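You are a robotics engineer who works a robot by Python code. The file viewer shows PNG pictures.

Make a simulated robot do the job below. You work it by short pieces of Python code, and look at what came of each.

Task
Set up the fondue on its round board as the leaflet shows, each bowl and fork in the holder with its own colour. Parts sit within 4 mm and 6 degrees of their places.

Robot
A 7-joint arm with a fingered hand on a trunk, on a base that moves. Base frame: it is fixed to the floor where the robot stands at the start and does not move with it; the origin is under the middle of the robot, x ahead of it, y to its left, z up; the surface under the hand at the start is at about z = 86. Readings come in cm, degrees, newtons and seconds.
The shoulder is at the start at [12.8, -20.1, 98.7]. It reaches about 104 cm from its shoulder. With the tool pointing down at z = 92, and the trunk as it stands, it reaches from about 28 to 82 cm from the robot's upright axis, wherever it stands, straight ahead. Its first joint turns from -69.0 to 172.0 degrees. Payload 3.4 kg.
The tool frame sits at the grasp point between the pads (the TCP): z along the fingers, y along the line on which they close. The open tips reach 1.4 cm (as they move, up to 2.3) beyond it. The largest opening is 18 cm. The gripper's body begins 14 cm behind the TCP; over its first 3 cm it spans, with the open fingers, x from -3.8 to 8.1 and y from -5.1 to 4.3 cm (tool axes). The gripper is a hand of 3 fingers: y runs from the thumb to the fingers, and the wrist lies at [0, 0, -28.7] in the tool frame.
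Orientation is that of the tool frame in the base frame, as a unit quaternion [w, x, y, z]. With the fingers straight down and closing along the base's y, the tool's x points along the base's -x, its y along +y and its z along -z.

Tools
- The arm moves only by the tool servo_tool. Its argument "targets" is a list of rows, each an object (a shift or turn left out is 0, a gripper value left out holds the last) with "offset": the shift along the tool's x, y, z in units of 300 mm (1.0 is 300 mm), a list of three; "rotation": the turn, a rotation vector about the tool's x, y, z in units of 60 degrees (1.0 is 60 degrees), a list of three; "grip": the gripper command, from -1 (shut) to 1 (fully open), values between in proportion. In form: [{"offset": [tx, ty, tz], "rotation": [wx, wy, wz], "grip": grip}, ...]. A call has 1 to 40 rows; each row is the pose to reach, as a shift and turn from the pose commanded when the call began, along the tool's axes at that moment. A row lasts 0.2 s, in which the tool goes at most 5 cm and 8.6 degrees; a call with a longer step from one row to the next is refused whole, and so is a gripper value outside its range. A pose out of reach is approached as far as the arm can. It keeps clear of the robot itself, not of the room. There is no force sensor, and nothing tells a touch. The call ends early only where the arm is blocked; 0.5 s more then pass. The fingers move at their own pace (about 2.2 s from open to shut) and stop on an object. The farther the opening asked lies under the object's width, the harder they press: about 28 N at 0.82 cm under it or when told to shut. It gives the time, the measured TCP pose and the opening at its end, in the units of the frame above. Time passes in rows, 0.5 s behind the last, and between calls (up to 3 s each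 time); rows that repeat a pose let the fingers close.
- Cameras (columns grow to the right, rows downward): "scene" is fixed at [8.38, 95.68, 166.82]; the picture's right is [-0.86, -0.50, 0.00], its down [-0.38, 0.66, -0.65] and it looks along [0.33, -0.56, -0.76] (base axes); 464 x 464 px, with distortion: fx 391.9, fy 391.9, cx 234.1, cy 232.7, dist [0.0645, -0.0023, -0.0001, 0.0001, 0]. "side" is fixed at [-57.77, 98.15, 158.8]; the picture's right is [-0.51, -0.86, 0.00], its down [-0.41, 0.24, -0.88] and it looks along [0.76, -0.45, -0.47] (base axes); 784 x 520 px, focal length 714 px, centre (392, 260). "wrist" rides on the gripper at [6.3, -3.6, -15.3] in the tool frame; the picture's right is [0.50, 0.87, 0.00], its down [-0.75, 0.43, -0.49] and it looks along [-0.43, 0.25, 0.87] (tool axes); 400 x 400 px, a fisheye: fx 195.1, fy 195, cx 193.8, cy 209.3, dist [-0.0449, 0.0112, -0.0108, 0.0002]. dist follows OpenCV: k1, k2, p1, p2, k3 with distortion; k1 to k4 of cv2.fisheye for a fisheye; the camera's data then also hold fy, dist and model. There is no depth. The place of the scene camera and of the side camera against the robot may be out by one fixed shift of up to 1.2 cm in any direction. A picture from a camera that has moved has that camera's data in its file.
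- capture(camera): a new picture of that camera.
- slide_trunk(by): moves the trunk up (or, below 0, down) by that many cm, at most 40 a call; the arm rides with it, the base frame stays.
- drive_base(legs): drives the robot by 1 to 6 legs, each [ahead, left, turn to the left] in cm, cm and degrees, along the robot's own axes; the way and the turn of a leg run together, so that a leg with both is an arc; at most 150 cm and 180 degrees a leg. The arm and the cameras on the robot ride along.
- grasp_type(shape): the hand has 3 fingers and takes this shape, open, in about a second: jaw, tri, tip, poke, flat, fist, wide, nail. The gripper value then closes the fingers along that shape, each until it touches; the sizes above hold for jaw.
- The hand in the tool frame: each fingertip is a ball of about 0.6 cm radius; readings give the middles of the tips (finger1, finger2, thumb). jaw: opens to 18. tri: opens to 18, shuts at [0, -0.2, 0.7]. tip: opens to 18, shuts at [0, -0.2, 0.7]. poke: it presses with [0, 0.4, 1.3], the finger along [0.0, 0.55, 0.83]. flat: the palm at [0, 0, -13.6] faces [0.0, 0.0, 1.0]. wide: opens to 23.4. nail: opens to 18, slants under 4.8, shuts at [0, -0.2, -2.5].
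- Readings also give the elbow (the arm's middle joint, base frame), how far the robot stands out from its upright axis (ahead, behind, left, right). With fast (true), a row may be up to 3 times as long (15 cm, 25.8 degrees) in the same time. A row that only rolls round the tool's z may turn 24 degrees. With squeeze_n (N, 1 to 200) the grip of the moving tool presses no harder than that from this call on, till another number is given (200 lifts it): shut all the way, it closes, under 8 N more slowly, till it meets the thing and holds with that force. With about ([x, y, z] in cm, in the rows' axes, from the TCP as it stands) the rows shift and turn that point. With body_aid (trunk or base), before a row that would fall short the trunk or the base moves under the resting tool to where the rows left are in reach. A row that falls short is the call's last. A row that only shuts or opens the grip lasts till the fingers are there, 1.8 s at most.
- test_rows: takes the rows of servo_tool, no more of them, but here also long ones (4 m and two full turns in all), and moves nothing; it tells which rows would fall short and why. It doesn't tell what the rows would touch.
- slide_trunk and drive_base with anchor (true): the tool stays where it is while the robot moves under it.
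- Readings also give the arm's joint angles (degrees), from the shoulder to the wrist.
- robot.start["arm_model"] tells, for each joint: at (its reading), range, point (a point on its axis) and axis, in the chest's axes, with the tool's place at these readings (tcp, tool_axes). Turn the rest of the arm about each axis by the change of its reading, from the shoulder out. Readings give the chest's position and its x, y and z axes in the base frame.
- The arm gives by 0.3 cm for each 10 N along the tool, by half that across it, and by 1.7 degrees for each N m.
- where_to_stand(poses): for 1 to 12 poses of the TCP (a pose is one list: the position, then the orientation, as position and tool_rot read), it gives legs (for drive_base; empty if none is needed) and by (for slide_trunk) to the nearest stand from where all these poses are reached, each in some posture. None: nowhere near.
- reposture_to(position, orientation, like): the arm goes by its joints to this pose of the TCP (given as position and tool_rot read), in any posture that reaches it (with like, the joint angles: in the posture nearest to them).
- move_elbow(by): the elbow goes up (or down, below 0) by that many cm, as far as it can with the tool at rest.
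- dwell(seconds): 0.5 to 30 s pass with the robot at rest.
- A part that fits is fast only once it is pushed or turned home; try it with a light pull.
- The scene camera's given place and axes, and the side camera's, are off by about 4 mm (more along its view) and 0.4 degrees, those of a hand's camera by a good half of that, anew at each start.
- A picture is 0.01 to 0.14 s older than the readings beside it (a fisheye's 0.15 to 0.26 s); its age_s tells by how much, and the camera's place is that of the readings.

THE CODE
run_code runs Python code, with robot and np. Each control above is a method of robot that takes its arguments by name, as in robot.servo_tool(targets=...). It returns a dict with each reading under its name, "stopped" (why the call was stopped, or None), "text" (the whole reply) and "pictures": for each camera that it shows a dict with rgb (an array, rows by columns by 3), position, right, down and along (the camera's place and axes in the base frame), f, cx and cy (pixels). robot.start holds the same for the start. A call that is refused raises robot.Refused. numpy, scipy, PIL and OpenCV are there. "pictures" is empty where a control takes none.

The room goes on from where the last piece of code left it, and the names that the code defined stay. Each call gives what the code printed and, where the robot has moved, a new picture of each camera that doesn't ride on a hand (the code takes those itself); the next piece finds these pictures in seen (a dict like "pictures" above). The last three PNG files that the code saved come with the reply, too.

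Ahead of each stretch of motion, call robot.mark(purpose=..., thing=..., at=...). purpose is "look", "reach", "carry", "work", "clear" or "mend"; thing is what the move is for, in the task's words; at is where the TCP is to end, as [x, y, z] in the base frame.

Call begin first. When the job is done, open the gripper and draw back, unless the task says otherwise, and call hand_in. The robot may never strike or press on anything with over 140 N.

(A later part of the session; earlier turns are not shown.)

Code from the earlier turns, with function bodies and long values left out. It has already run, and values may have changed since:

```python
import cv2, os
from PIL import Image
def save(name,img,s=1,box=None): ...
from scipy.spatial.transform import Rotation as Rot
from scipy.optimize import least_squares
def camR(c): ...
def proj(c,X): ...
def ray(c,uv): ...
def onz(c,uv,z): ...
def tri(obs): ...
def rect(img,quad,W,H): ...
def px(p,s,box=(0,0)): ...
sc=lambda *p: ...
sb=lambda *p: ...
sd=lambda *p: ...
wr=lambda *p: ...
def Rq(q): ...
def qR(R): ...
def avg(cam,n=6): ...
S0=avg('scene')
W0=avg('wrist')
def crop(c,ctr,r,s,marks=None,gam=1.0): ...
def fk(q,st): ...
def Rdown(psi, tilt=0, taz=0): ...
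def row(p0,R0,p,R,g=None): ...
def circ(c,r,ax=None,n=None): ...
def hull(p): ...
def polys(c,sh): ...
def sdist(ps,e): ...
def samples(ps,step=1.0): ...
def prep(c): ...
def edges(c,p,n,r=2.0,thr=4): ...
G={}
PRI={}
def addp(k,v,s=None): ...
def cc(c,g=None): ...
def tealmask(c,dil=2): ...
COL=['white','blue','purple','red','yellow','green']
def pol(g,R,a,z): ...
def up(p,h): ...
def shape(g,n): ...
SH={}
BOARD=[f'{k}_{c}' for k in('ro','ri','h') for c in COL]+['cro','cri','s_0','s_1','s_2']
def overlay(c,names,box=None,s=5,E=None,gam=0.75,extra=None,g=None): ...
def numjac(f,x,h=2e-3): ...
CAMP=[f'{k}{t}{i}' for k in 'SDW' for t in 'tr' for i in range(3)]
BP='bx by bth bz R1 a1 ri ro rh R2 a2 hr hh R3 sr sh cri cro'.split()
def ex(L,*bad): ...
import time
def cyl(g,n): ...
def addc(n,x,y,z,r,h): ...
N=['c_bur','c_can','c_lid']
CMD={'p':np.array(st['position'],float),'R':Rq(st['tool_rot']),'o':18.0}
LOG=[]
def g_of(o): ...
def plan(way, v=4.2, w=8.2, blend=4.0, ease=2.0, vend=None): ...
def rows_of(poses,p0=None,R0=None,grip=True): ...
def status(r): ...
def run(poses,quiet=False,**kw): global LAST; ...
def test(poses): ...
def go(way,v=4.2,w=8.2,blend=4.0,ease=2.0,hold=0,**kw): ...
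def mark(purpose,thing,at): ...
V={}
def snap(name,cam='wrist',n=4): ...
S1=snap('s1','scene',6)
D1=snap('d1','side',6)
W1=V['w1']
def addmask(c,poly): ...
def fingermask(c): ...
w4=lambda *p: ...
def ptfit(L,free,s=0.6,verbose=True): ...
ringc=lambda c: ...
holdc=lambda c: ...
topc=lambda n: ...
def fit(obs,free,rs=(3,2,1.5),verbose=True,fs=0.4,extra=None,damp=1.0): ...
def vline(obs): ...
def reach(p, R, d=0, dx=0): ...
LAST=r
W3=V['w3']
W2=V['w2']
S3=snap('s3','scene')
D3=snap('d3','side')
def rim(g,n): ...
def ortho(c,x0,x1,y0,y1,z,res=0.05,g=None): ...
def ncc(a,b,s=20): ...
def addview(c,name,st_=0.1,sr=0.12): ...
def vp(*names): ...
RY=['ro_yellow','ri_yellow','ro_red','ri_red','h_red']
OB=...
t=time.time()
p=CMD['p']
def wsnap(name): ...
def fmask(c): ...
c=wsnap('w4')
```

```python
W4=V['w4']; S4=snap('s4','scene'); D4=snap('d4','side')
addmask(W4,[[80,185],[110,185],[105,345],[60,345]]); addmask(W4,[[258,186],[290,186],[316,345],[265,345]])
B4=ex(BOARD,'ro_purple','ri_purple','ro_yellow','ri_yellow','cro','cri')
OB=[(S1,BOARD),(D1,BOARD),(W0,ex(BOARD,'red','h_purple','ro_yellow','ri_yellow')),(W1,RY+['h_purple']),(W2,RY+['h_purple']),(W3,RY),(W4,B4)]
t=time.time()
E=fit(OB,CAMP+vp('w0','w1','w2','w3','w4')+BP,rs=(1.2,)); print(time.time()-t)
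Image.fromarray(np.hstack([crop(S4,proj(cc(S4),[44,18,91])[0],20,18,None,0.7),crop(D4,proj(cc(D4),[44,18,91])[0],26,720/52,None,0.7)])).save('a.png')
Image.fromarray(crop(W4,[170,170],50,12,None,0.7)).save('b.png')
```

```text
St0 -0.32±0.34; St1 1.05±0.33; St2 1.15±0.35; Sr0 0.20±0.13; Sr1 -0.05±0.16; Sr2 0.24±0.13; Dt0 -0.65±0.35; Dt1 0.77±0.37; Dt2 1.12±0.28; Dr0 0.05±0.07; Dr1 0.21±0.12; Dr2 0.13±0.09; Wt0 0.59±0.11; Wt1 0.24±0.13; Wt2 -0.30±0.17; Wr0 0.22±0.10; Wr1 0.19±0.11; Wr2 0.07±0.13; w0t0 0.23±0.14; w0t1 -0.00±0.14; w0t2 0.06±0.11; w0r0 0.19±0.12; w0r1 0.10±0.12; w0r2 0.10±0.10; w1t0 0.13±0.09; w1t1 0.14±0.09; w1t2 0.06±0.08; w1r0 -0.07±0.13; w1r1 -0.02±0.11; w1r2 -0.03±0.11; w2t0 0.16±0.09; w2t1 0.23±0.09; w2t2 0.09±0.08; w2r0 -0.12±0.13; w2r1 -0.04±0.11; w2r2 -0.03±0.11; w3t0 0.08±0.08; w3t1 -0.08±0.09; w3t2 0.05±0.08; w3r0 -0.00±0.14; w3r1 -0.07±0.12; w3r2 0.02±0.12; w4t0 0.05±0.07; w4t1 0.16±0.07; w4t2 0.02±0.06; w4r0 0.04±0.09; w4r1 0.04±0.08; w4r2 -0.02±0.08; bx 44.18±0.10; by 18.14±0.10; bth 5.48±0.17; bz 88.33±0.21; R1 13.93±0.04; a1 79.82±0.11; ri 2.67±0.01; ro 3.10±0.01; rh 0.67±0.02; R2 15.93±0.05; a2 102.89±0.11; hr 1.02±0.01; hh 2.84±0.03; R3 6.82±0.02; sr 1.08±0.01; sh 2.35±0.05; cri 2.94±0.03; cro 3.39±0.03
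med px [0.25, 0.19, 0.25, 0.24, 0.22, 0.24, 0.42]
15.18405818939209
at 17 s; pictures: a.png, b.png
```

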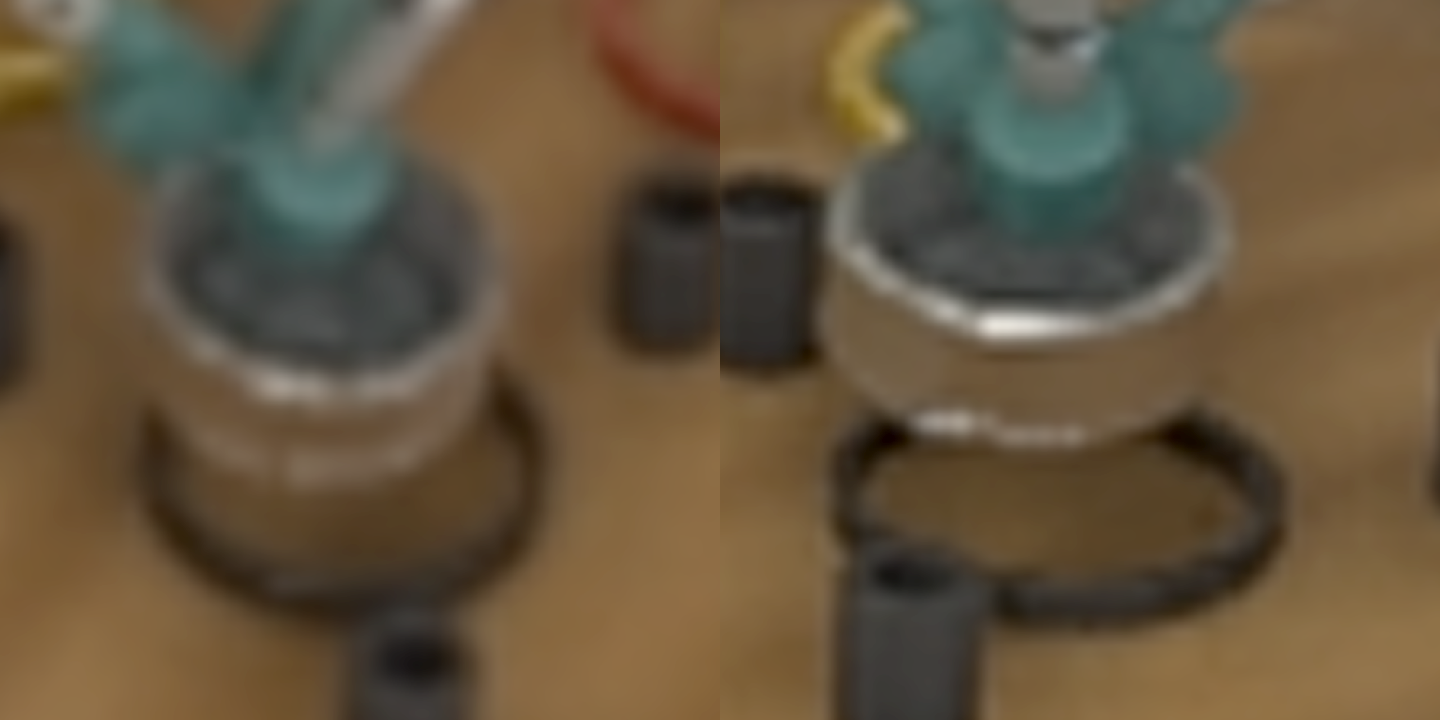

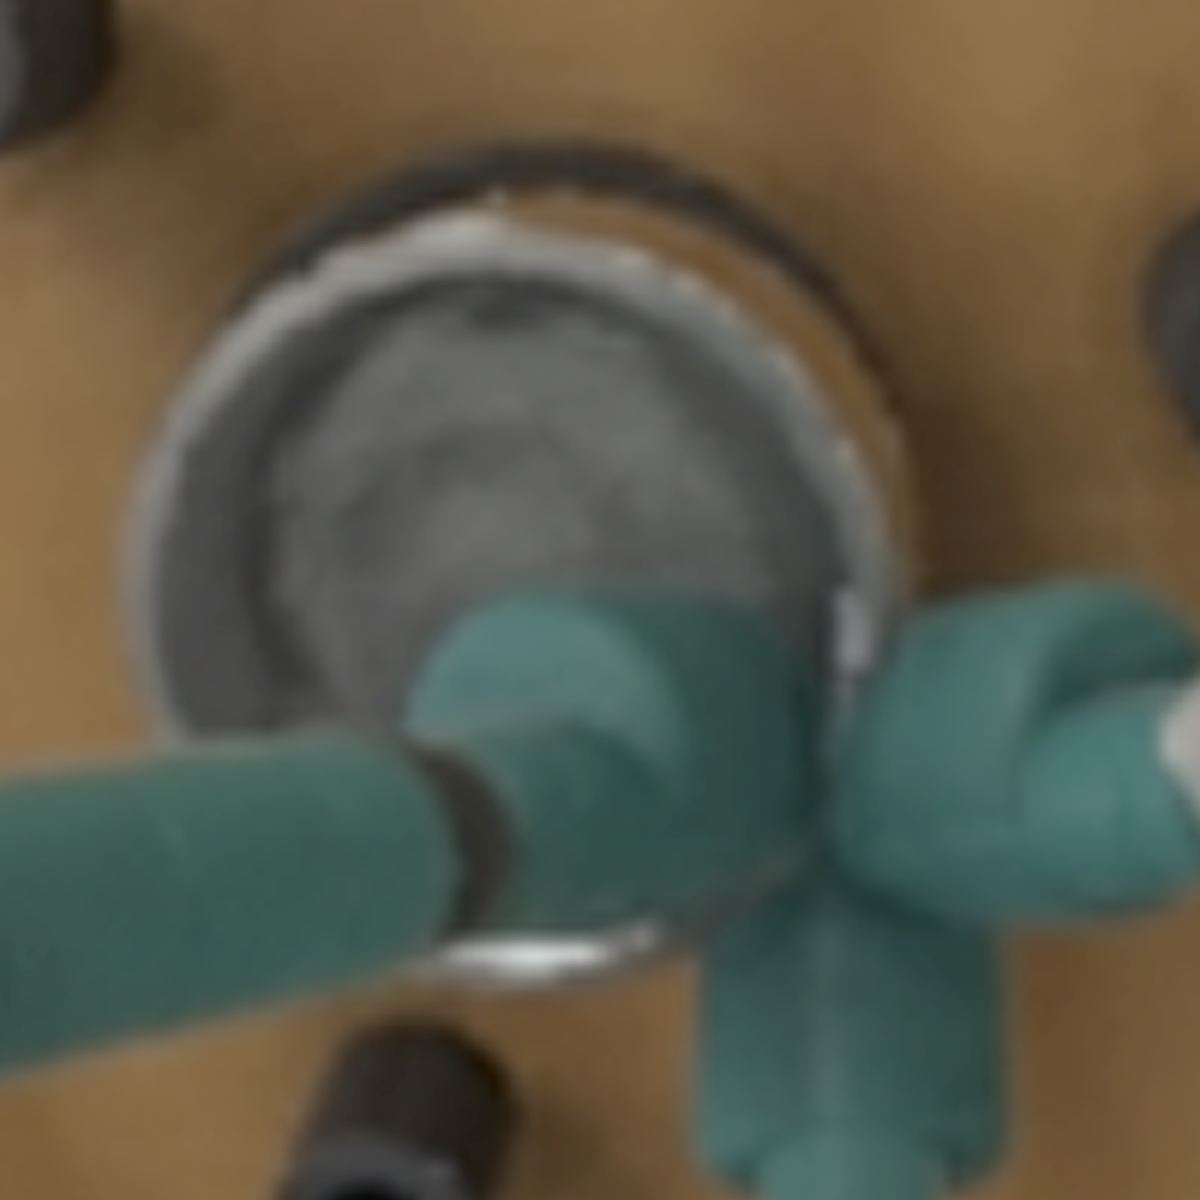

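```python
def axis(g,n): a=np.array([g[n+'u'],g[n+'v'],1.]); return a/np.linalg.norm(a)
def ctr(g,n): return np.array([g[n+'x'],g[n+'y'],g[n+'z']])
def tcirc(g,s):
    # name:r1,h1;r2,h2...  circles round a tilted axis; r and h may be parameter names
    n,_,spec=s.partition(':'); a=axis(g,n); c=ctr(g,n); cs=[]
    val=lambda t:(-g[t[1:]] if t[0]=='-' and t[1:] in g else g[t] if t in g else float(t))
    for t in spec.split(';'):
        r,h=t.split(','); cs.append(circ(c+a*val(h),val(r),a))
    return cs
SH['t']=lambda g,s:('hull',tcirc(g,s)); SH['th']=lambda g,s:('hole',tcirc(g,s))
def addt(n,p,u=0,v=0):
    for k,x in zip('xyzuv',list(p)+[u,v]): addp(n+k,x)
    return [n+k for k in 'xyzuv']
X,e=tri([(cc(W4),px((510,605),12,(120,120))),(cc(S4),proj(cc(S4),[44,18,91])[0].round()-20+px((322,265),18)),(cc(D4),proj(cc(D4),[44,18,91])[0].round()-26+px((1030-720,232),720/52))]); print(X,e)
F=addt('b4',X,-0.15,0.13)
addview(S4,'s4',0.01,0.01)
NN=['t_b4:buri,0']; 
E=fit([(W4,NN+['t_b4:2.87,0;2.87,-2.4']),(S4,NN),(D4,NN+['t_b4:2.87,0;2.87,-2.4'])],F,rs=(2,1.2,1))
a=axis(G,'b4'); print('tilt',np.degrees(np.arccos(a[2])),'az',np.degrees(np.arctan2(a[1],a[0])),'bottom',ctr(G,'b4')-2.4*a)
NN+=['t_b4:2.87,0;2.87,-2.4','cri','cro']
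Image.fromarray(np.hstack([overlay(S4,NN,box=[242,160,282,200],s=18),overlay(D4,NN,box=[454,235,506,287],s=720/52)])).save('a.png')
Image.fromarray(overlay(W4,NN,box=[120,120,220,220],s=10)).save('b.png')
print(cc(W4)['position']-Rq(LAST['tool_rot'])@[6.27,-3.6,-15.33])
```

```text
[44.7463501  18.50697792 93.03487925] [array([-0.5,  0.7]), array([-0.2,  0.1]), array([-0.,  0.])]
b4x 44.74±0.02; b4y 18.57±0.02; b4z 93.26±0.05; b4u -0.20±0.02; b4v 0.15±0.02
med px [0.43, 0.56, 0.38]
tilt 13.686026616342431 az 143.20454797797584 bottom [45.19538175 18.23102438 90.9250619 ]
[47.25131118 16.09783278 93.73490661]
at 17 s; pictures: a.png, b.png
```

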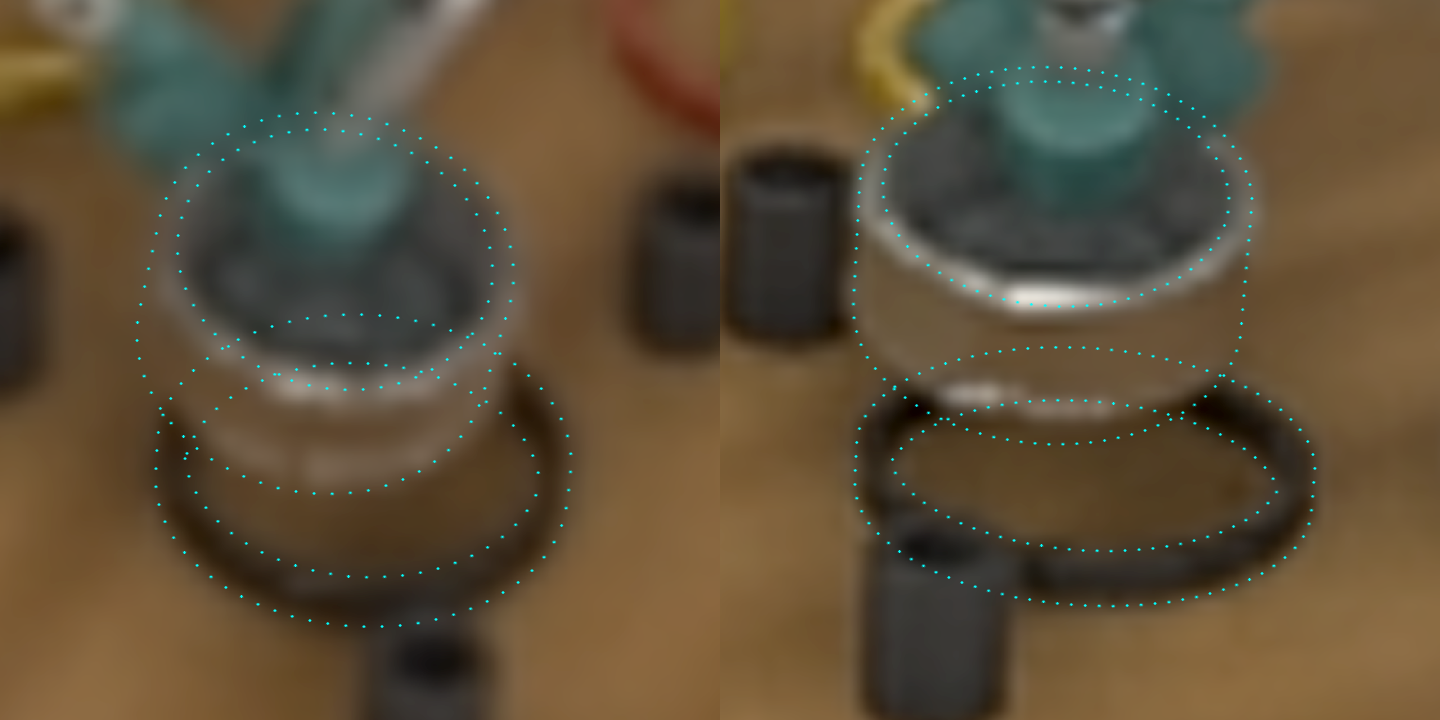

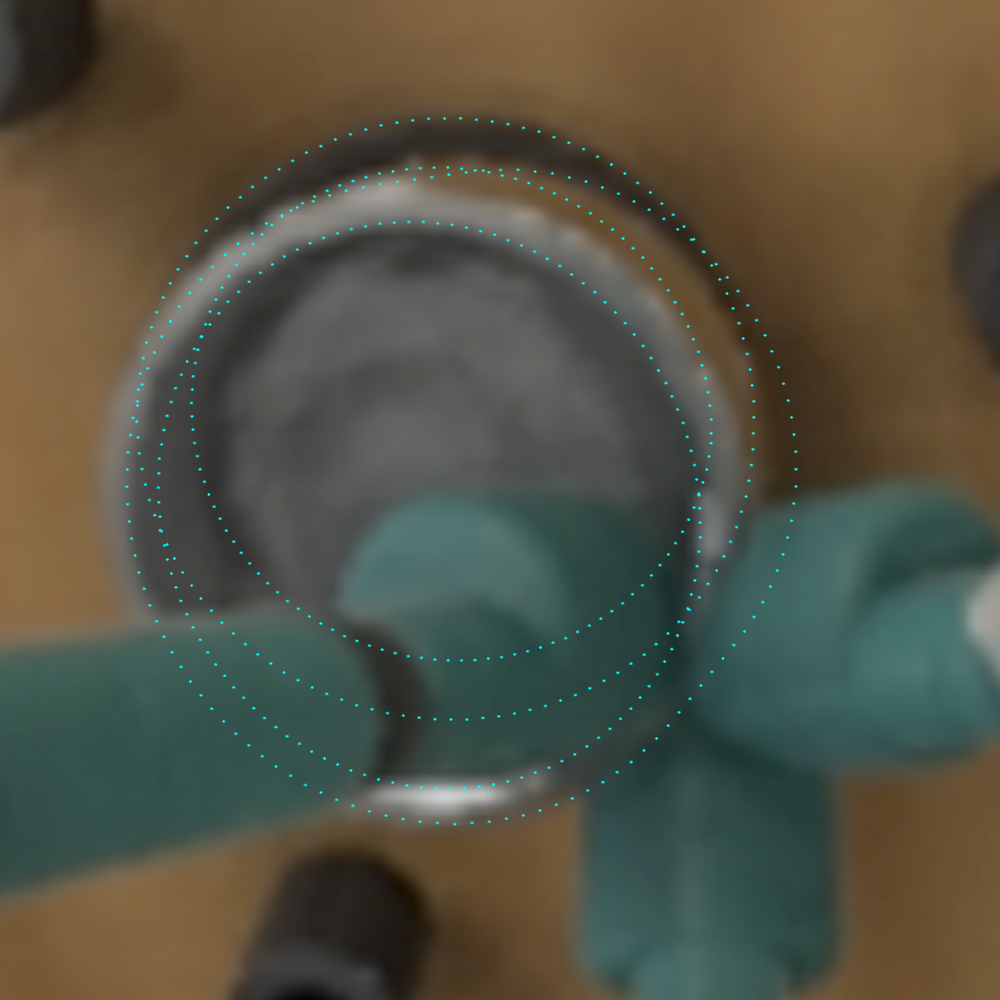

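```python
# lateral place of finger2 (lies in the camera's middle plane)
for c,ys in ((W0,(285,300,335,350)),(W1,(252,285,300,335,350)),(W4,(250,275,320,345))):
    out=[]
    for y in ys:
        prof=c['rgb'][y-1:y+2,170:218].astype(float).mean(0); t=np.clip(prof[:,1]-prof[:,0]-0,-10,15); t=(t-np.median(np.r_[t[:3],t[-3:]])); t=np.clip(t/t.max(),0,0.8); 
        out.append(round(170+float((t*np.arange(48)).sum()/t.sum()),1))
    print(out)
def offs(c,groups,r=1.5):
    c2=cc(c); out={}
    for nm,names in groups.items():
        d=np.zeros(2)
        for it in range(3):
            A=[];b=[]
            for j,n in enumerate(names):
                p,nn=samples(polys(c2,shape(G,n))); p=p+d
                for pi,ni in zip(p,nn):
                    pass
                e=edges(c,p,nn,r)
                if len(e)<6: continue
                k=np.argmin(np.linalg.norm(e[:,None]-p[None],axis=2),1)
                a=np.zeros((len(e),2+len(names))); a[:,:2]=nn[k]; a[:,2+j]=1; A.append(a); b.append(np.sum((e-p[k])*nn[k],1))
            if not A: break
            A=np.vstack(A); b=np.concatenate(b)
            x=least_squares(lambda x:np.r_[A@x-b,0.05*x],np.zeros(A.shape[1]),loss='cauchy',f_scale=0.3).x; d=d+x[:2]
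        out[nm]=d
    return out
GR={**{'r'+c:['ro_'+c,'ri_'+c] for c in COL},**{'h'+c:['h_'+c] for c in COL},**{f's{i}':[f's_{i}'] for i in range(3)}}
for c,nm in ((W4,'w4'),(W0,'w0')):
    print(nm,{k:np.round(v,1).tolist() for k,v in offs(c,GR).items()})
Image.fromarray(overlay(W4,BOARD,box=[25,10,330,200],s=5)).save('a.png')
```

```text
[198.7, 192.9, 194.1, 192.5]
[192.8, 192.6, 194.1, 192.0, 192.0]
[190.6, 191.0, 190.7, 191.7]
w4 {'rwhite': [0.0, 0.7], 'rblue': [0.2, 0.5], 'rpurple': [0.1, 0.6], 'rred': [0.4, -0.4], 'ryellow': [1.1, -3.0], 'rgreen': [-0.4, -0.1], 'hwhite': [0.3, 0.6], 'hblue': [-0.2, 0.5], 'hpurple': [0.2, -1.1], 'hred': [-0.6, -2.1], 'hyellow': [-0.5, -0.2], 'hgreen': [-0.4, 1.0], 's0': [0.1, -0.1], 's1': [0.8, -0.1], 's2': [0.3, -0.5]}
w0 {'rwhite': [0.0, 0.1], 'rblue': [-0.1, -0.2], 'rpurple': [-0.2, 0.0], 'rred': [0.0, 0.0], 'ryellow': [-0.3, 0.8], 'rgreen': [0.1, -0.5], 'hwhite': [0.1, 0.3], 'hblue': [-0.3, -0.1], 'hpurple': [0.0, 0.0], 'hred': [0.0, 0.0], 'hyellow': [-0.0, 0.3], 'hgreen': [-0.0, -0.2], 's0': [-0.2, 0.3], 's1': [0.1, -0.0], 's2': [-0.1, 0.1]}
at 17 s; pictures: a.png
```

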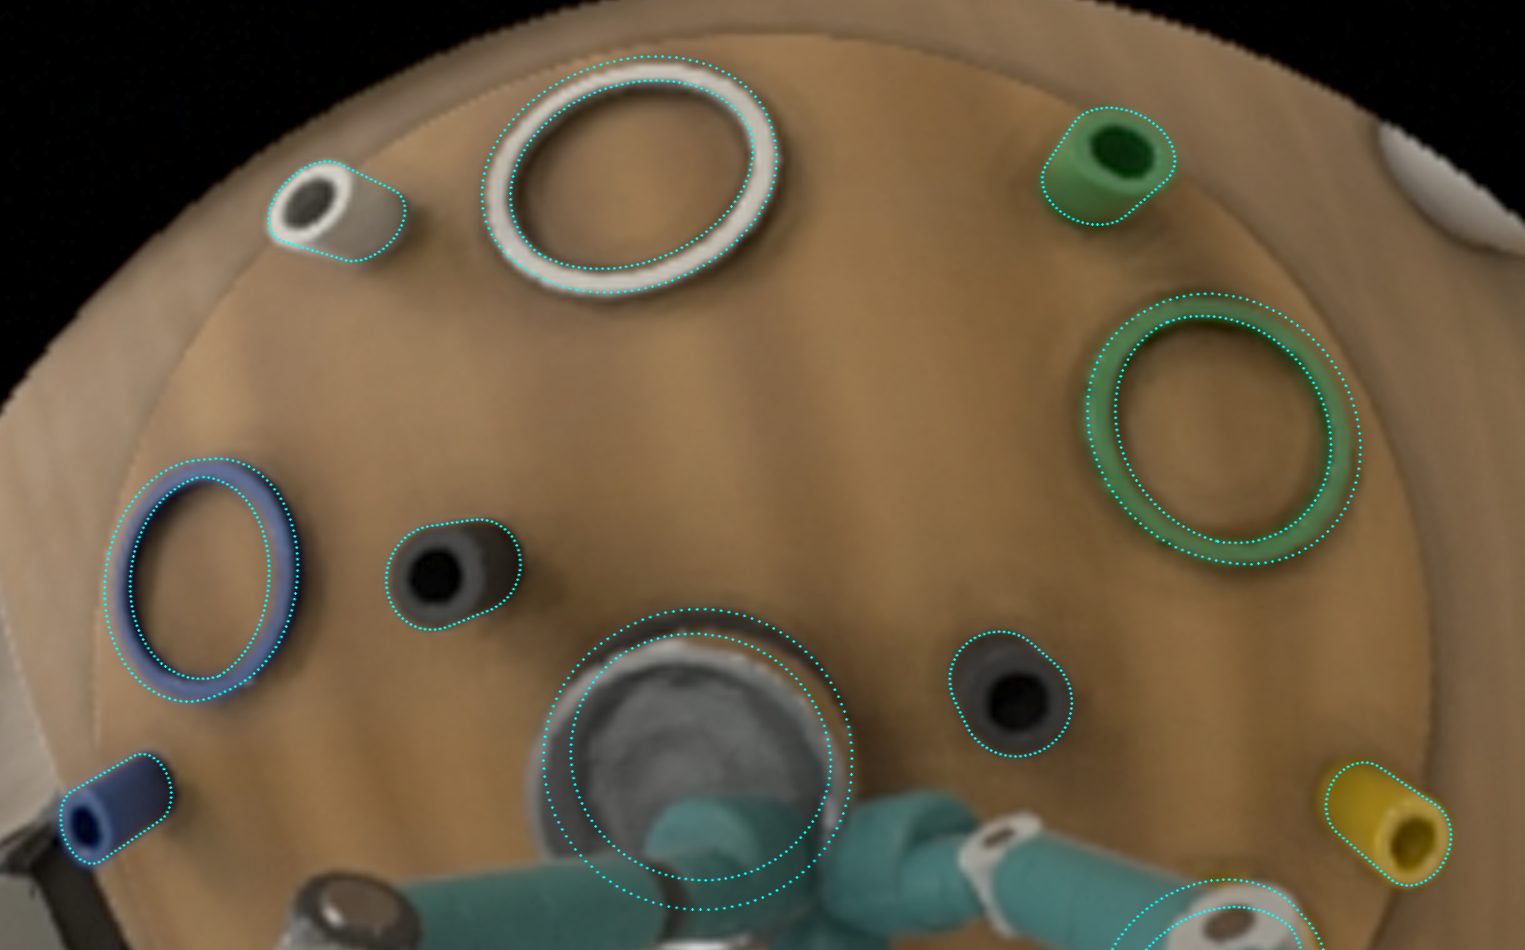

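```python
addp('hir',0.6); addp('sir',0.58)
SH['hi']=lambda g,i:('hull',[circ(pol(g,g['R2'],g['a2']+60*COL.index(i),g['bz']+g['hh']),g['hir'])])
SH['si']=lambda g,i:('hull',[circ(pol(g,g['R3'],120*int(i),g['bz']+g['sh']),g['sir'])])
FE={}
for c_ in COL:
    FE['r'+c_]=(['ro_'+c_,'ri_'+c_],lambda g,c_=c_:pol(g,g['R1'],g['a1']+60*COL.index(c_),g['bz']+g['rh']/2))
    FE['h'+c_]=(['h_'+c_],lambda g,c_=c_:pol(g,g['R2'],g['a2']+60*COL.index(c_),g['bz']+g['hh']/2))
    FE['hi'+c_]=(['hi_'+c_],lambda g,c_=c_:pol(g,g['R2'],g['a2']+60*COL.index(c_),g['bz']+g['hh']))
for i in range(3):
    FE[f's{i}']=([f's_{i}'],lambda g,i=i:pol(g,g['R3'],120*i,g['bz']+g['sh']/2))
    FE[f'si{i}']=([f'si_{i}'],lambda g,i=i:pol(g,g['R3'],120*i,g['bz']+g['sh']))
FE['rc']=(['cro','cri'],lambda g:pol(g,0,0,g['bz']+g['rh']/2))
def measure(c,feats,r=1.5,mincov=0.6):
    c2=cc(c); out=[]
    for nm in feats:
        names,ref=FE[nm]; d=np.zeros(2); SM=[samples(polys(c2,shape(G,n)),0.6) for n in names]; dr=np.zeros(len(names)); ok=False
        for it,rr in enumerate((r,r,1.0,1.0)):
            A=[];b=[];tot=0
            for j,(p,nn) in enumerate(SM):
                p=p+d+nn*dr[j]; tot+=len(p); e=edges(c,p,nn,rr)
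                if len(e)<5: continue
                k=np.argmin(np.linalg.norm(e[:,None]-p[None],axis=2),1)
                a=np.zeros((len(e),2+len(names))); a[:,:2]=nn[k]; a[:,2+j]=1; A.append(a); b.append(np.sum((e-p[k])*nn[k],1))
            if not A: ok=False; break
            A=np.vstack(A); b=np.concatenate(b)
            x=least_squares(lambda x:np.r_[A@x-b,0.3*x],np.zeros(A.shape[1]),loss='cauchy',f_scale=0.3).x; d=d+x[:2]; dr=np.clip(dr+x[2:],-0.8,0.8)
            ok=np.sum(np.abs(A@x-b)<0.6)>mincov*tot
        if ok: out.append((c,ref,proj(c2,ref(G))[0]+d,nm))
    return out
def bundle(L,free,s=0.3,verbose=True,extra=None):
    cams={id(l[0]):l[0] for l in L}; by={k:[l for l in L if id(l[0])==k] for k in cams}; g0=dict(G)
    def res(x):
        g=dict(G); g.update(zip(free,x)); out=[]
        for k,c in cams.items():
            d=((proj(cc(c,g),np.array([l[1](g) for l in by[k]]))-np.array([l[2] for l in by[k]]))/s).ravel()
            out.append(np.sign(d)*np.sqrt(4*np.log1p(d*d/4)))
        out.append([(g[k]-PRI[k][0])/PRI[k][1] if k in PRI else (g[k]-g0[k])/3 for k in free]); out.append([(g[f'St{i}']-g[f'Dt{i}'])/0.5 for i in range(3)])
        # the middle finger lies in the camera's middle plane
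        ct=cc(dict(CT),g); out.append((proj(ct,[[-8.26*0.866,8.26*0.5,-2],[-4.9,2.83,-9]])[:,0]-[193.0,192.3])/0.7)
        if extra: out.append(extra(g))
        return np.concatenate(out)
    x0=np.array([G[k] for k in free])
    r=least_squares(lambda d:res(x0+d),np.zeros(len(free)),jac=lambda d:numjac(lambda d:res(x0+d),d,1e-4),max_nfev=30); G.update(zip(free,x0+r.x))
    if verbose:
        sd=np.sqrt(np.diag(np.linalg.pinv(r.jac.T@r.jac)))
        print('; '.join(f'{k} {G[k]:.2f}±{d:.2f}' for k,d in zip(free,sd)))
        for k,c in cams.items():
            e=np.array([proj(cc(c),l[1](G))[0]-l[2] for l in by[k]]); print('  ',c.get('id',c['kind']),len(e),'rms',np.sqrt((e**2).mean()).round(2),[(l[3],np.round(x,1).tolist()) for l,x in zip(by[k],e) if np.abs(x).max()>0.7])
CT=dict(kind='W',position=np.array([6.27,-3.62,-15.33]),right=np.array([0.5,0.866,0]),down=np.array([-0.7535,0.435,-0.4925]),along=np.array([-0.4265,0.2462,0.8703]),f=195.1,fy=195.0,cx=193.8,cy=209.3,dist=W0['dist'],model='fisheye')
ALLF=list(FE); OUTF=[f for f in ALLF if not f.startswith(('hi','si'))]
BQ='bx by bth bz R1 a1 R2 a2 hh R3 sh'.split()
for it in range(2):
    LM={}
    LM['s1']=measure(S1,OUTF); LM['d1']=measure(D1,OUTF); LM['w0']=measure(W0,[f for f in ALLF if not f.endswith(('red','purple')) and f!='ryellow'])
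    for c in (W1,W2): LM[c['id']]=measure(c,['ryellow','rred','hred','hired','hpurple','hipurple'])
    LM['w3']=measure(W3,['rred','hred','hired']); LM['w4']=measure(W4,[f for f in ALLF if f not in('rpurple','ryellow','rc')],2)
    bundle(sum(LM.values(),[]),CAMP+vp('w0','w1','w2','w3','w4')+BQ,verbose=it==1)
```

```text
St0 -0.43±0.37; St1 0.60±0.35; St2 -0.41±0.39; Sr0 -0.11±0.16; Sr1 -0.12±0.18; Sr2 0.11±0.16; Dt0 -0.33±0.37; Dt1 0.39±0.39; Dt2 -0.51±0.36; Dr0 -0.24±0.11; Dr1 0.09±0.14; Dr2 0.17±0.12; Wt0 0.14±0.05; Wt1 0.08±0.14; Wt2 -0.00±0.18; Wr0 0.35±0.11; Wr1 0.04±0.12; Wr2 -0.21±0.13; w0t0 -0.01±0.13; w0t1 0.02±0.13; w0t2 -0.10±0.11; w0r0 0.01±0.13; w0r1 -0.02±0.12; w0r2 -0.07±0.10; w1t0 0.04±0.09; w1t1 0.05±0.10; w1t2 -0.04±0.10; w1r0 0.01±0.14; w1r1 0.04±0.13; w1r2 -0.03±0.12; w2t0 0.07±0.09; w2t1 0.15±0.10; w2t2 -0.03±0.10; w2r0 -0.03±0.14; w2r1 0.05±0.13; w2r2 -0.04±0.12; w3t0 -0.04±0.11; w3t1 -0.17±0.09; w3t2 -0.07±0.13; w3r0 0.05±0.15; w3r1 -0.02±0.15; w3r2 0.03±0.15; w4t0 -0.01±0.07; w4t1 -0.02±0.07; w4t2 0.10±0.07; w4r0 0.04±0.09; w4r1 -0.02±0.08; w4r2 0.01±0.08; bx 43.77±0.08; by 17.98±0.10; bth 5.21±0.17; bz 87.93±0.22; R1 13.83±0.04; a1 80.14±0.12; R2 15.80±0.04; a2 103.02±0.11; hh 3.06±0.04; R3 6.80±0.02; sh 2.50±0.05
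   S 16 rms 0.28 [('ryellow', [-0.2, 0.8])]
   D 16 rms 0.19 []
   w0 18 rms 0.28 []
   w1 6 rms 0.25 []
   w2 6 rms 0.25 []
   w3 2 rms 0.26 []
   w4 21 rms 0.29 [('hred', [0.3, 1.2])]
at 17 s; pictures: none, as the robot has not moved
```

```python
BS='ri ro rh hr sr cri cro hir sir'.split()
E=fit([(S1,BOARD),(D1,BOARD),(W4,B4+['hi_'+c for c in COL]+['si_0','si_1','si_2'])],BS,rs=(1.2,1))
G.update(bux=59.15,buy=-8.9,buzt=88.8)
E=fit([(W1,['rim_bu:ri']),(W2,['rim_bu:ri']),(S1,['rim_bu:ri']),(D1,['rim_bu:ri'])],['bux','buy','buzt','buri'],rs=(1.5,1,1))
E=fit([(W1,['rim_bu:ro']),(W2,['rim_bu:ro'])],['buro'],rs=(1,1))
def ptcirc(obs,n,free,rname):
    def res(x):
        g=dict(G); g.update(zip(free,x))
        return np.concatenate([sdist(polys(cc(c),shape(g,nm)),np.array(e)) for c,nm,e in obs])
    r=least_squares(res,[G[k] for k in free],loss='soft_l1',f_scale=0.3); G.update(zip(free,r.x)); print(dict(zip(free,r.x.round(2))),np.abs(r.fun).max())
b12=lambda *p:px(p,12,(120,120))
o4=proj(cc(D4),[44,18,91])[0]
G.update(b4x=44.0,b4y=18.1,b4z=92.3,b4u=-0.2,b4v=0.15)
addp('rmid',(G['buri']+G['buro'])/2)
sS=lambda *p:px(p,18,(242,160)); sD=lambda x,y:px((x-720,y),720/52,(454,235))
ptcirc([(W4,'t_b4:rmid,0',[b12(140,590),b12(200,400),b12(330,275),b12(480,245),b12(650,280),b12(790,390),b12(868,550),b12(850,650),b12(640,935),b12(530,958),b12(165,720)]),
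        (S4,'t_b4:rmid,0',[sS(168,265),sS(215,350),sS(300,385),sS(420,380),sS(510,290),sS(485,185)]),
        (D4,'t_b4:rmid,0',[sD(868,195),sD(930,265),sD(1045,297),sD(1170,285),sD(1245,205),sD(1205,135),sD(900,130)])],'b4',F,'rmid')
addp('buh',2.1)
a=axis(G,'b4'); print('tilt',np.degrees(np.arccos(a[2])),'az',np.degrees(np.arctan2(a[1],a[0])),'bottom',ctr(G,'b4')-2.1*a)
NN=['t_b4:buri,0','t_b4:buro,0;buro,-buh']
Image.fromarray(np.hstack([overlay(S4,NN,box=[242,160,282,200],s=18),overlay(D4,NN,box=[454,235,506,287],s=720/52)])).save('a.png')
Image.fromarray(overlay(W4,NN,box=[120,120,220,220],s=10)).save('b.png')
print(cc(W4)['position']-Rq(LAST['tool_rot'])@cc(CT)['position'])
```

```text
ri 2.68±0.01; ro 3.04±0.01; rh 0.66±0.02; hr 1.03±0.01; sr 1.07±0.01; cri 2.95±0.04; cro 3.36±0.03; hir 0.63±0.01; sir 0.61±0.01
med px [0.32, 0.21, 0.26]
bux 59.15±0.02; buy -8.92±0.02; buzt 89.13±0.05; buri 2.54±0.01
med px [0.22, 0.27, 0.23, 0.16]
buro 2.91±0.01
med px [0.33, 0.39]
{'b4x': np.float64(44.21), 'b4y': np.float64(18.42), 'b4z': np.float64(92.87), 'b4u': np.float64(-0.06), 'b4v': np.float64(0.09)} 1.0030850729376937
tilt 6.3019736409686935 az 125.29341805628871 bottom [44.33877522 18.22894756 90.78069137]
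[46.62684487 16.06628327 93.43166885]
at 17 s; pictures: a.png, b.png
```

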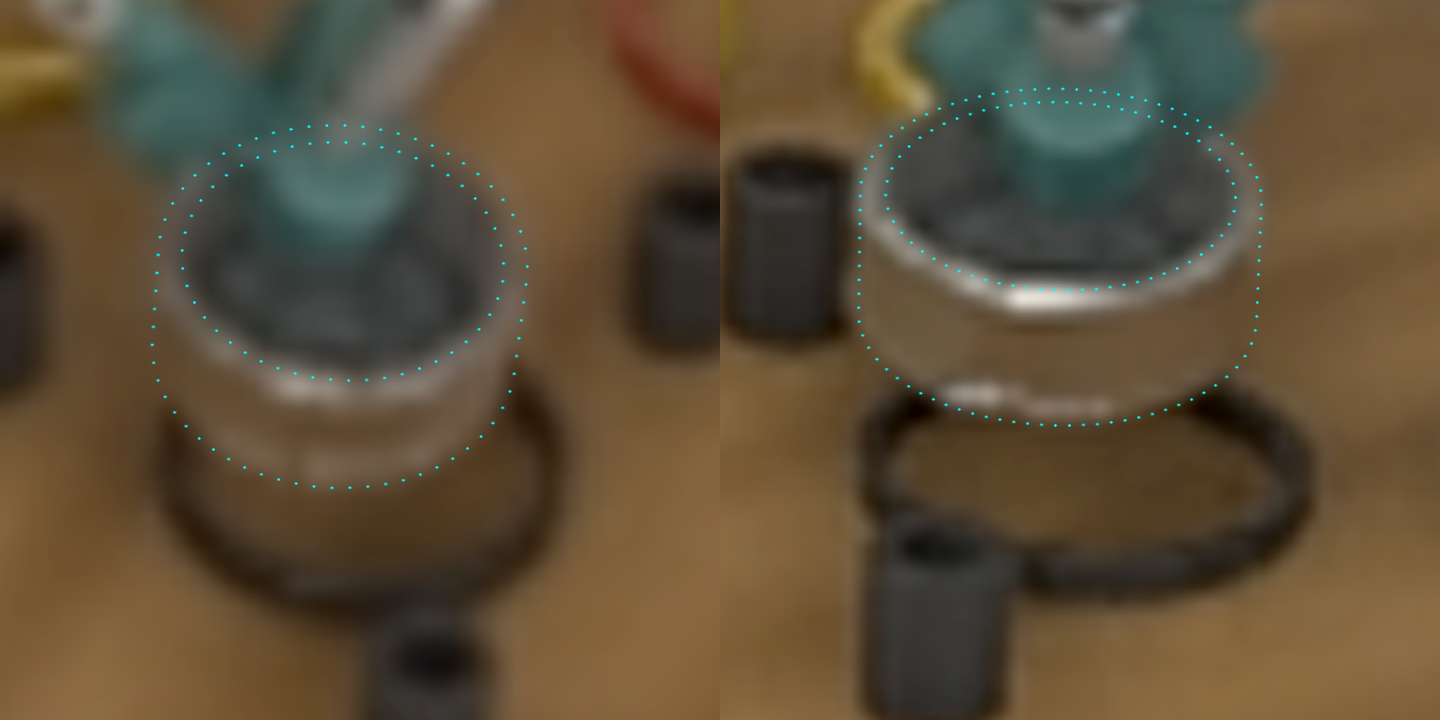

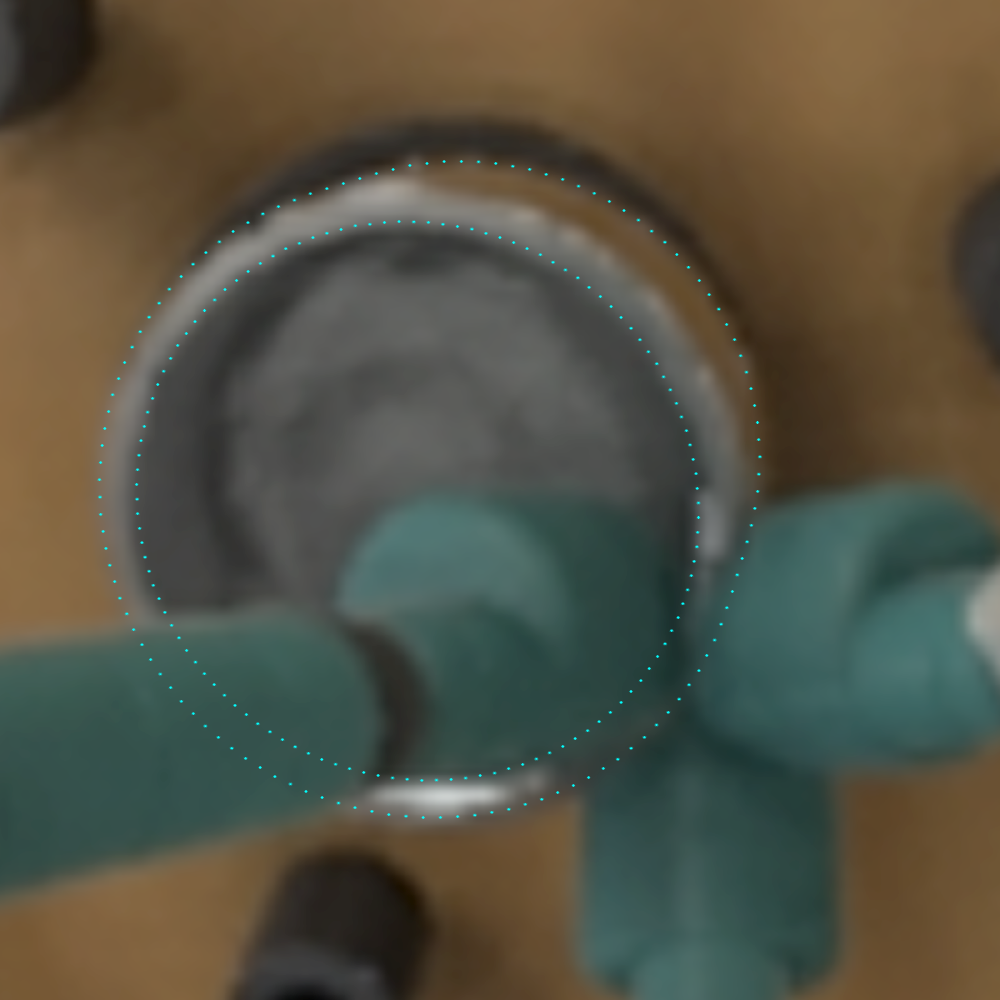

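```python
def level(a): return Rot.align_vectors([[0,0,1]],[a])[0].as_matrix()
def move_obj(o_now,o_new,dR=np.eye(3)):
    # commanded TCP pose that takes the held point o_now to o_new, turned by dR
    return np.array(o_new)+dR@(CMD['p']-np.array(o_now)), dR@CMD['R']
a=axis(G,'b4'); bot=ctr(G,'b4')-2.1*a; BC=np.array([G['bx'],G['by'],G['bz']])
dR=level(a)
p1,R1=move_obj(bot,BC+[0,0,1.2],dR); p2,_=move_obj(bot,BC+[0,0,0.0],dR)
mark('carry','burner',p2)
ps=plan([(p1,R1,None)],v=1.2,w=4,ease=1.0)
ps+=[(p1+(p2-p1)*f,R1,0.0) for f in (0.25,0.5,0.75,0.92,1.0)]
run(ps)
c=wsnap('w5'); S5=snap('s5','scene'); D5=snap('d5','side')
addt('b5',BC+[0,0,2.1]); NN=['t_b5:buri,0','cro']
Image.fromarray(np.hstack([overlay(S5,NN,box=[242,160,282,200],s=18),overlay(D5,NN,box=[454,235,506,287],s=720/52)])).save('a.png')
Image.fromarray(overlay(c,NN+['si_0','si_1','si_2'],box=[90,100,250,240],s=7)).save('b.png')
```

```text
t 19.1 stop None pos [46.23, 15.53, 90.1] err [-0.25 -0.02  0.13] rot err [ 0.09  0.06 -0.  ] open 0.33
   q [146.6, 28.8, -102.5, 105.9, -54.3, 83.6, -67.5] elbow [40.78, -21.91, 118.47] chest [10.17, 13.66, 99.26] tips [[0.27, -0.03, 0.7], [-0.36, -0.01, 0.83], [0.09, -0.96, 0.63]]
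at 19 s; pictures: scene, side, a.png, b.png
```

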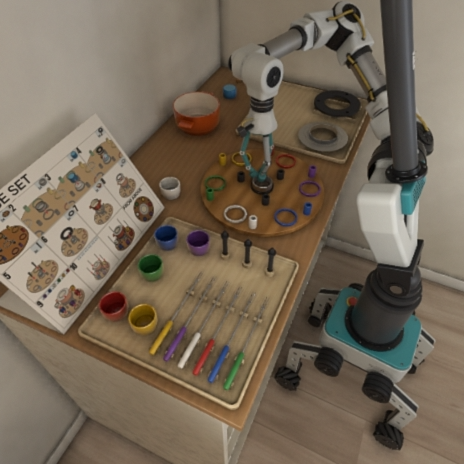

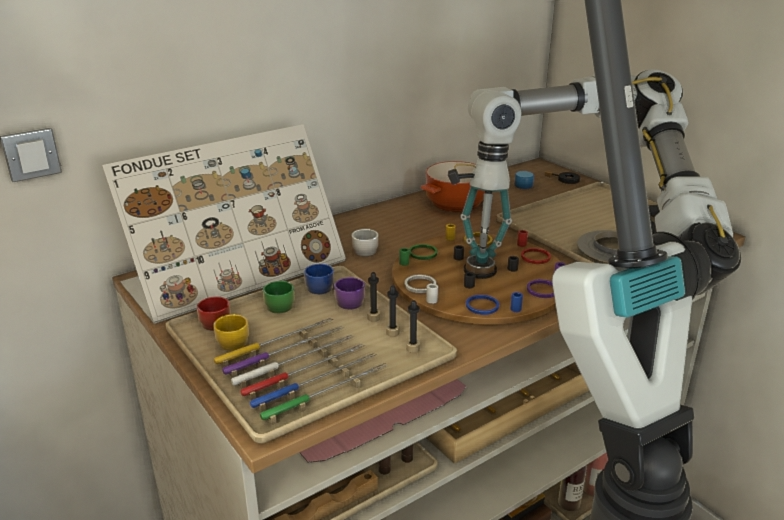

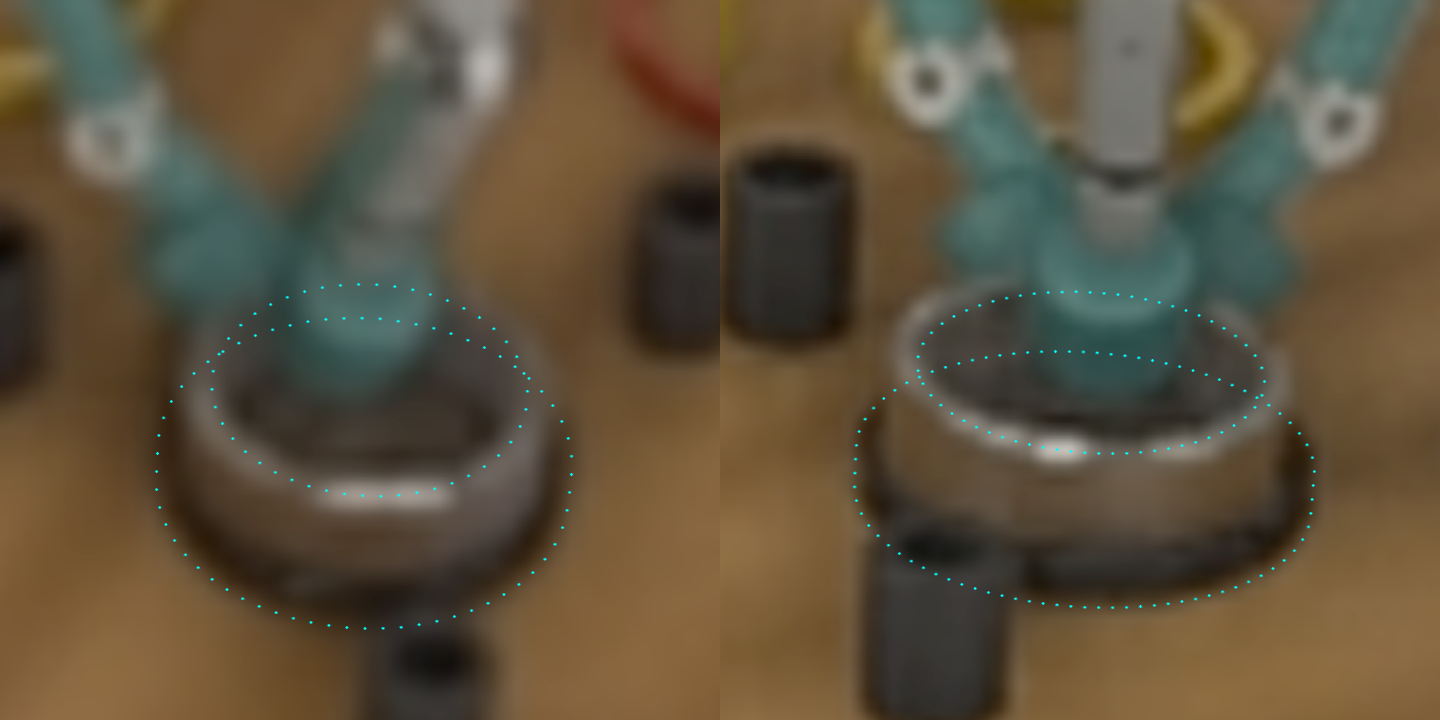

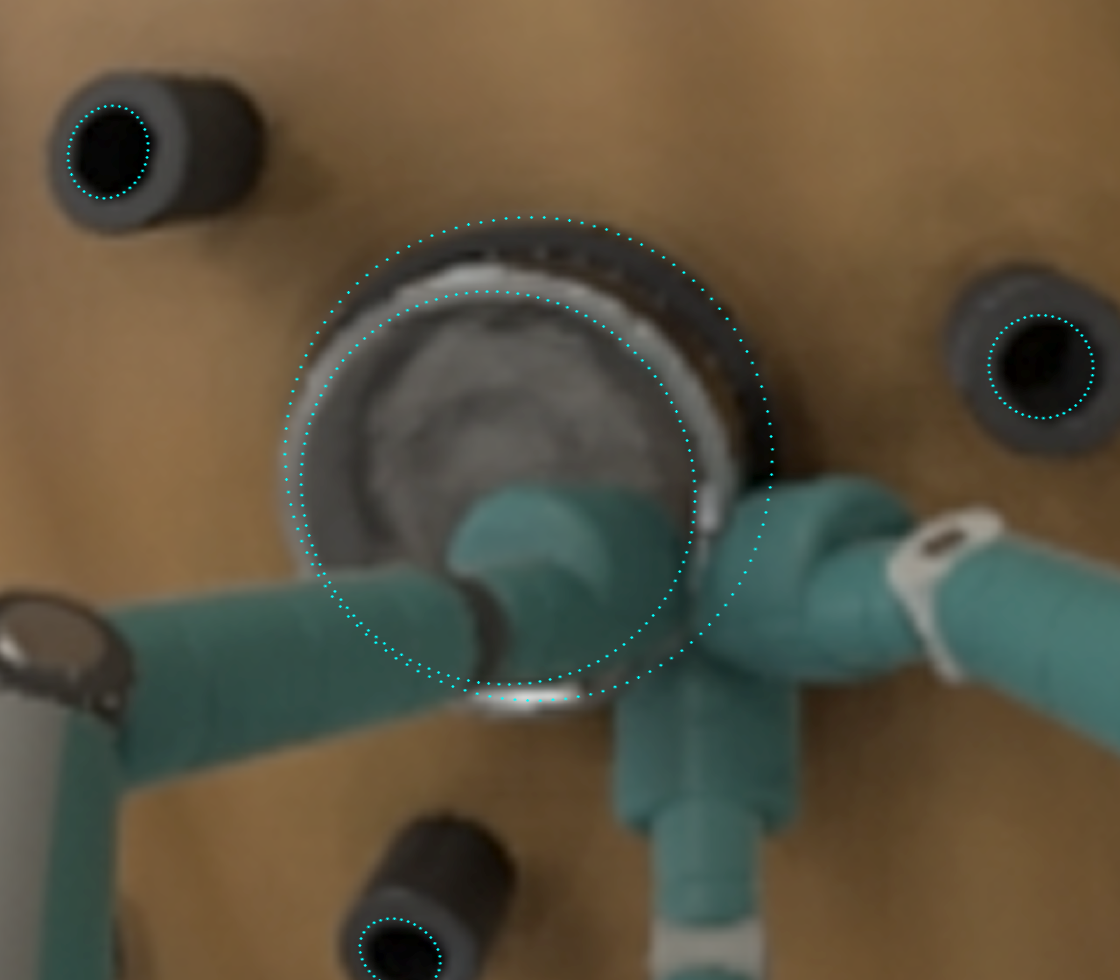

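```python
W5=V['w5']
def shiftcmd(n=3):
    pass
print([np.round(np.array(l['position']),2) for l in LOG[-3:]])
CMD['p']=CMD['p']+[-0.22,0.05,0.13]
G.update(canz=86.2,lidz=86.2,canh=3.8)
E=fit([(S0,['c_can','c_lid']),(D1,['c_can','c_lid']),(W1,['c_lid']),(W2,['c_lid']),(W3,['c_can']),(W0,['c_can']),(W4,['c_can'])],[n+k for n in('can','lid') for k in 'xyzrh'],rs=(2,1.5,1.2))
can=np.array([G['canx'],G['cany'],G['canz']])
p=CMD['p'].copy(); R=CMD['R']
mark('clear','burner',p+[0,0,6])
ps=[(p,R,3.0)]
CMD['o']=3.0
w1=plan([(p+[0,0,6.5],None,3.0),(can+[-5,4,11.5],Rdown(25),7.5),(can+[-0.8,0.3,9.5],Rdown(20),7.5)],blend=4)
assert test(w1)
k=3
run(ps+w1[:0],quiet=True)
mark('reach','fuel can',can+[0,0,3.2])
run(w1)
c=wsnap('w6'); S6=snap('s6','scene'); D6=snap('d6','side')
Image.fromarray(overlay(c,['c_can','c_lid'],box=[0,0,400,380],s=3.5)).save('a.png')
Image.fromarray(np.hstack([overlay(S6,NN,box=[242,160,282,200],s=18),overlay(D6,NN,box=[454,235,506,287],s=720/52)])).save('b.png')
```

```text
[array([58.9 , -8.86, 89.3 ]), array([46.65, 16.04, 93.3 ]), array([46.23, 15.53, 90.1 ])]
canx 78.68±0.25; cany -22.40±0.29; canz 86.42±0.16; canr 2.42±0.07; canh 4.24±0.15; lidx 75.67±0.07; lidy -36.10±0.14; lidz 86.40±0.11; lidr 2.93±0.05; lidh 1.14±0.10
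med px [0.27, 0.25, 0.26, 0.26, 0.58, 0.34, 0.21]
t 24.9 stop None pos [78.05, -21.93, 96.07] err [0.17 0.17 0.15] rot err [0.05 0.36 0.39] open 7.42
   q [137.7, 27.4, -114.3, 22.8, -70.7, 107.4, -117.1] elbow [43.65, -21.28, 113.86] chest [10.08, 13.6, 99.7] tips [[3.85, 2.09, 0.75], [-3.84, 2.14, 0.71], [0.0, -4.32, 0.74]]
at 25 s; pictures: scene, side, a.png, b.png
```

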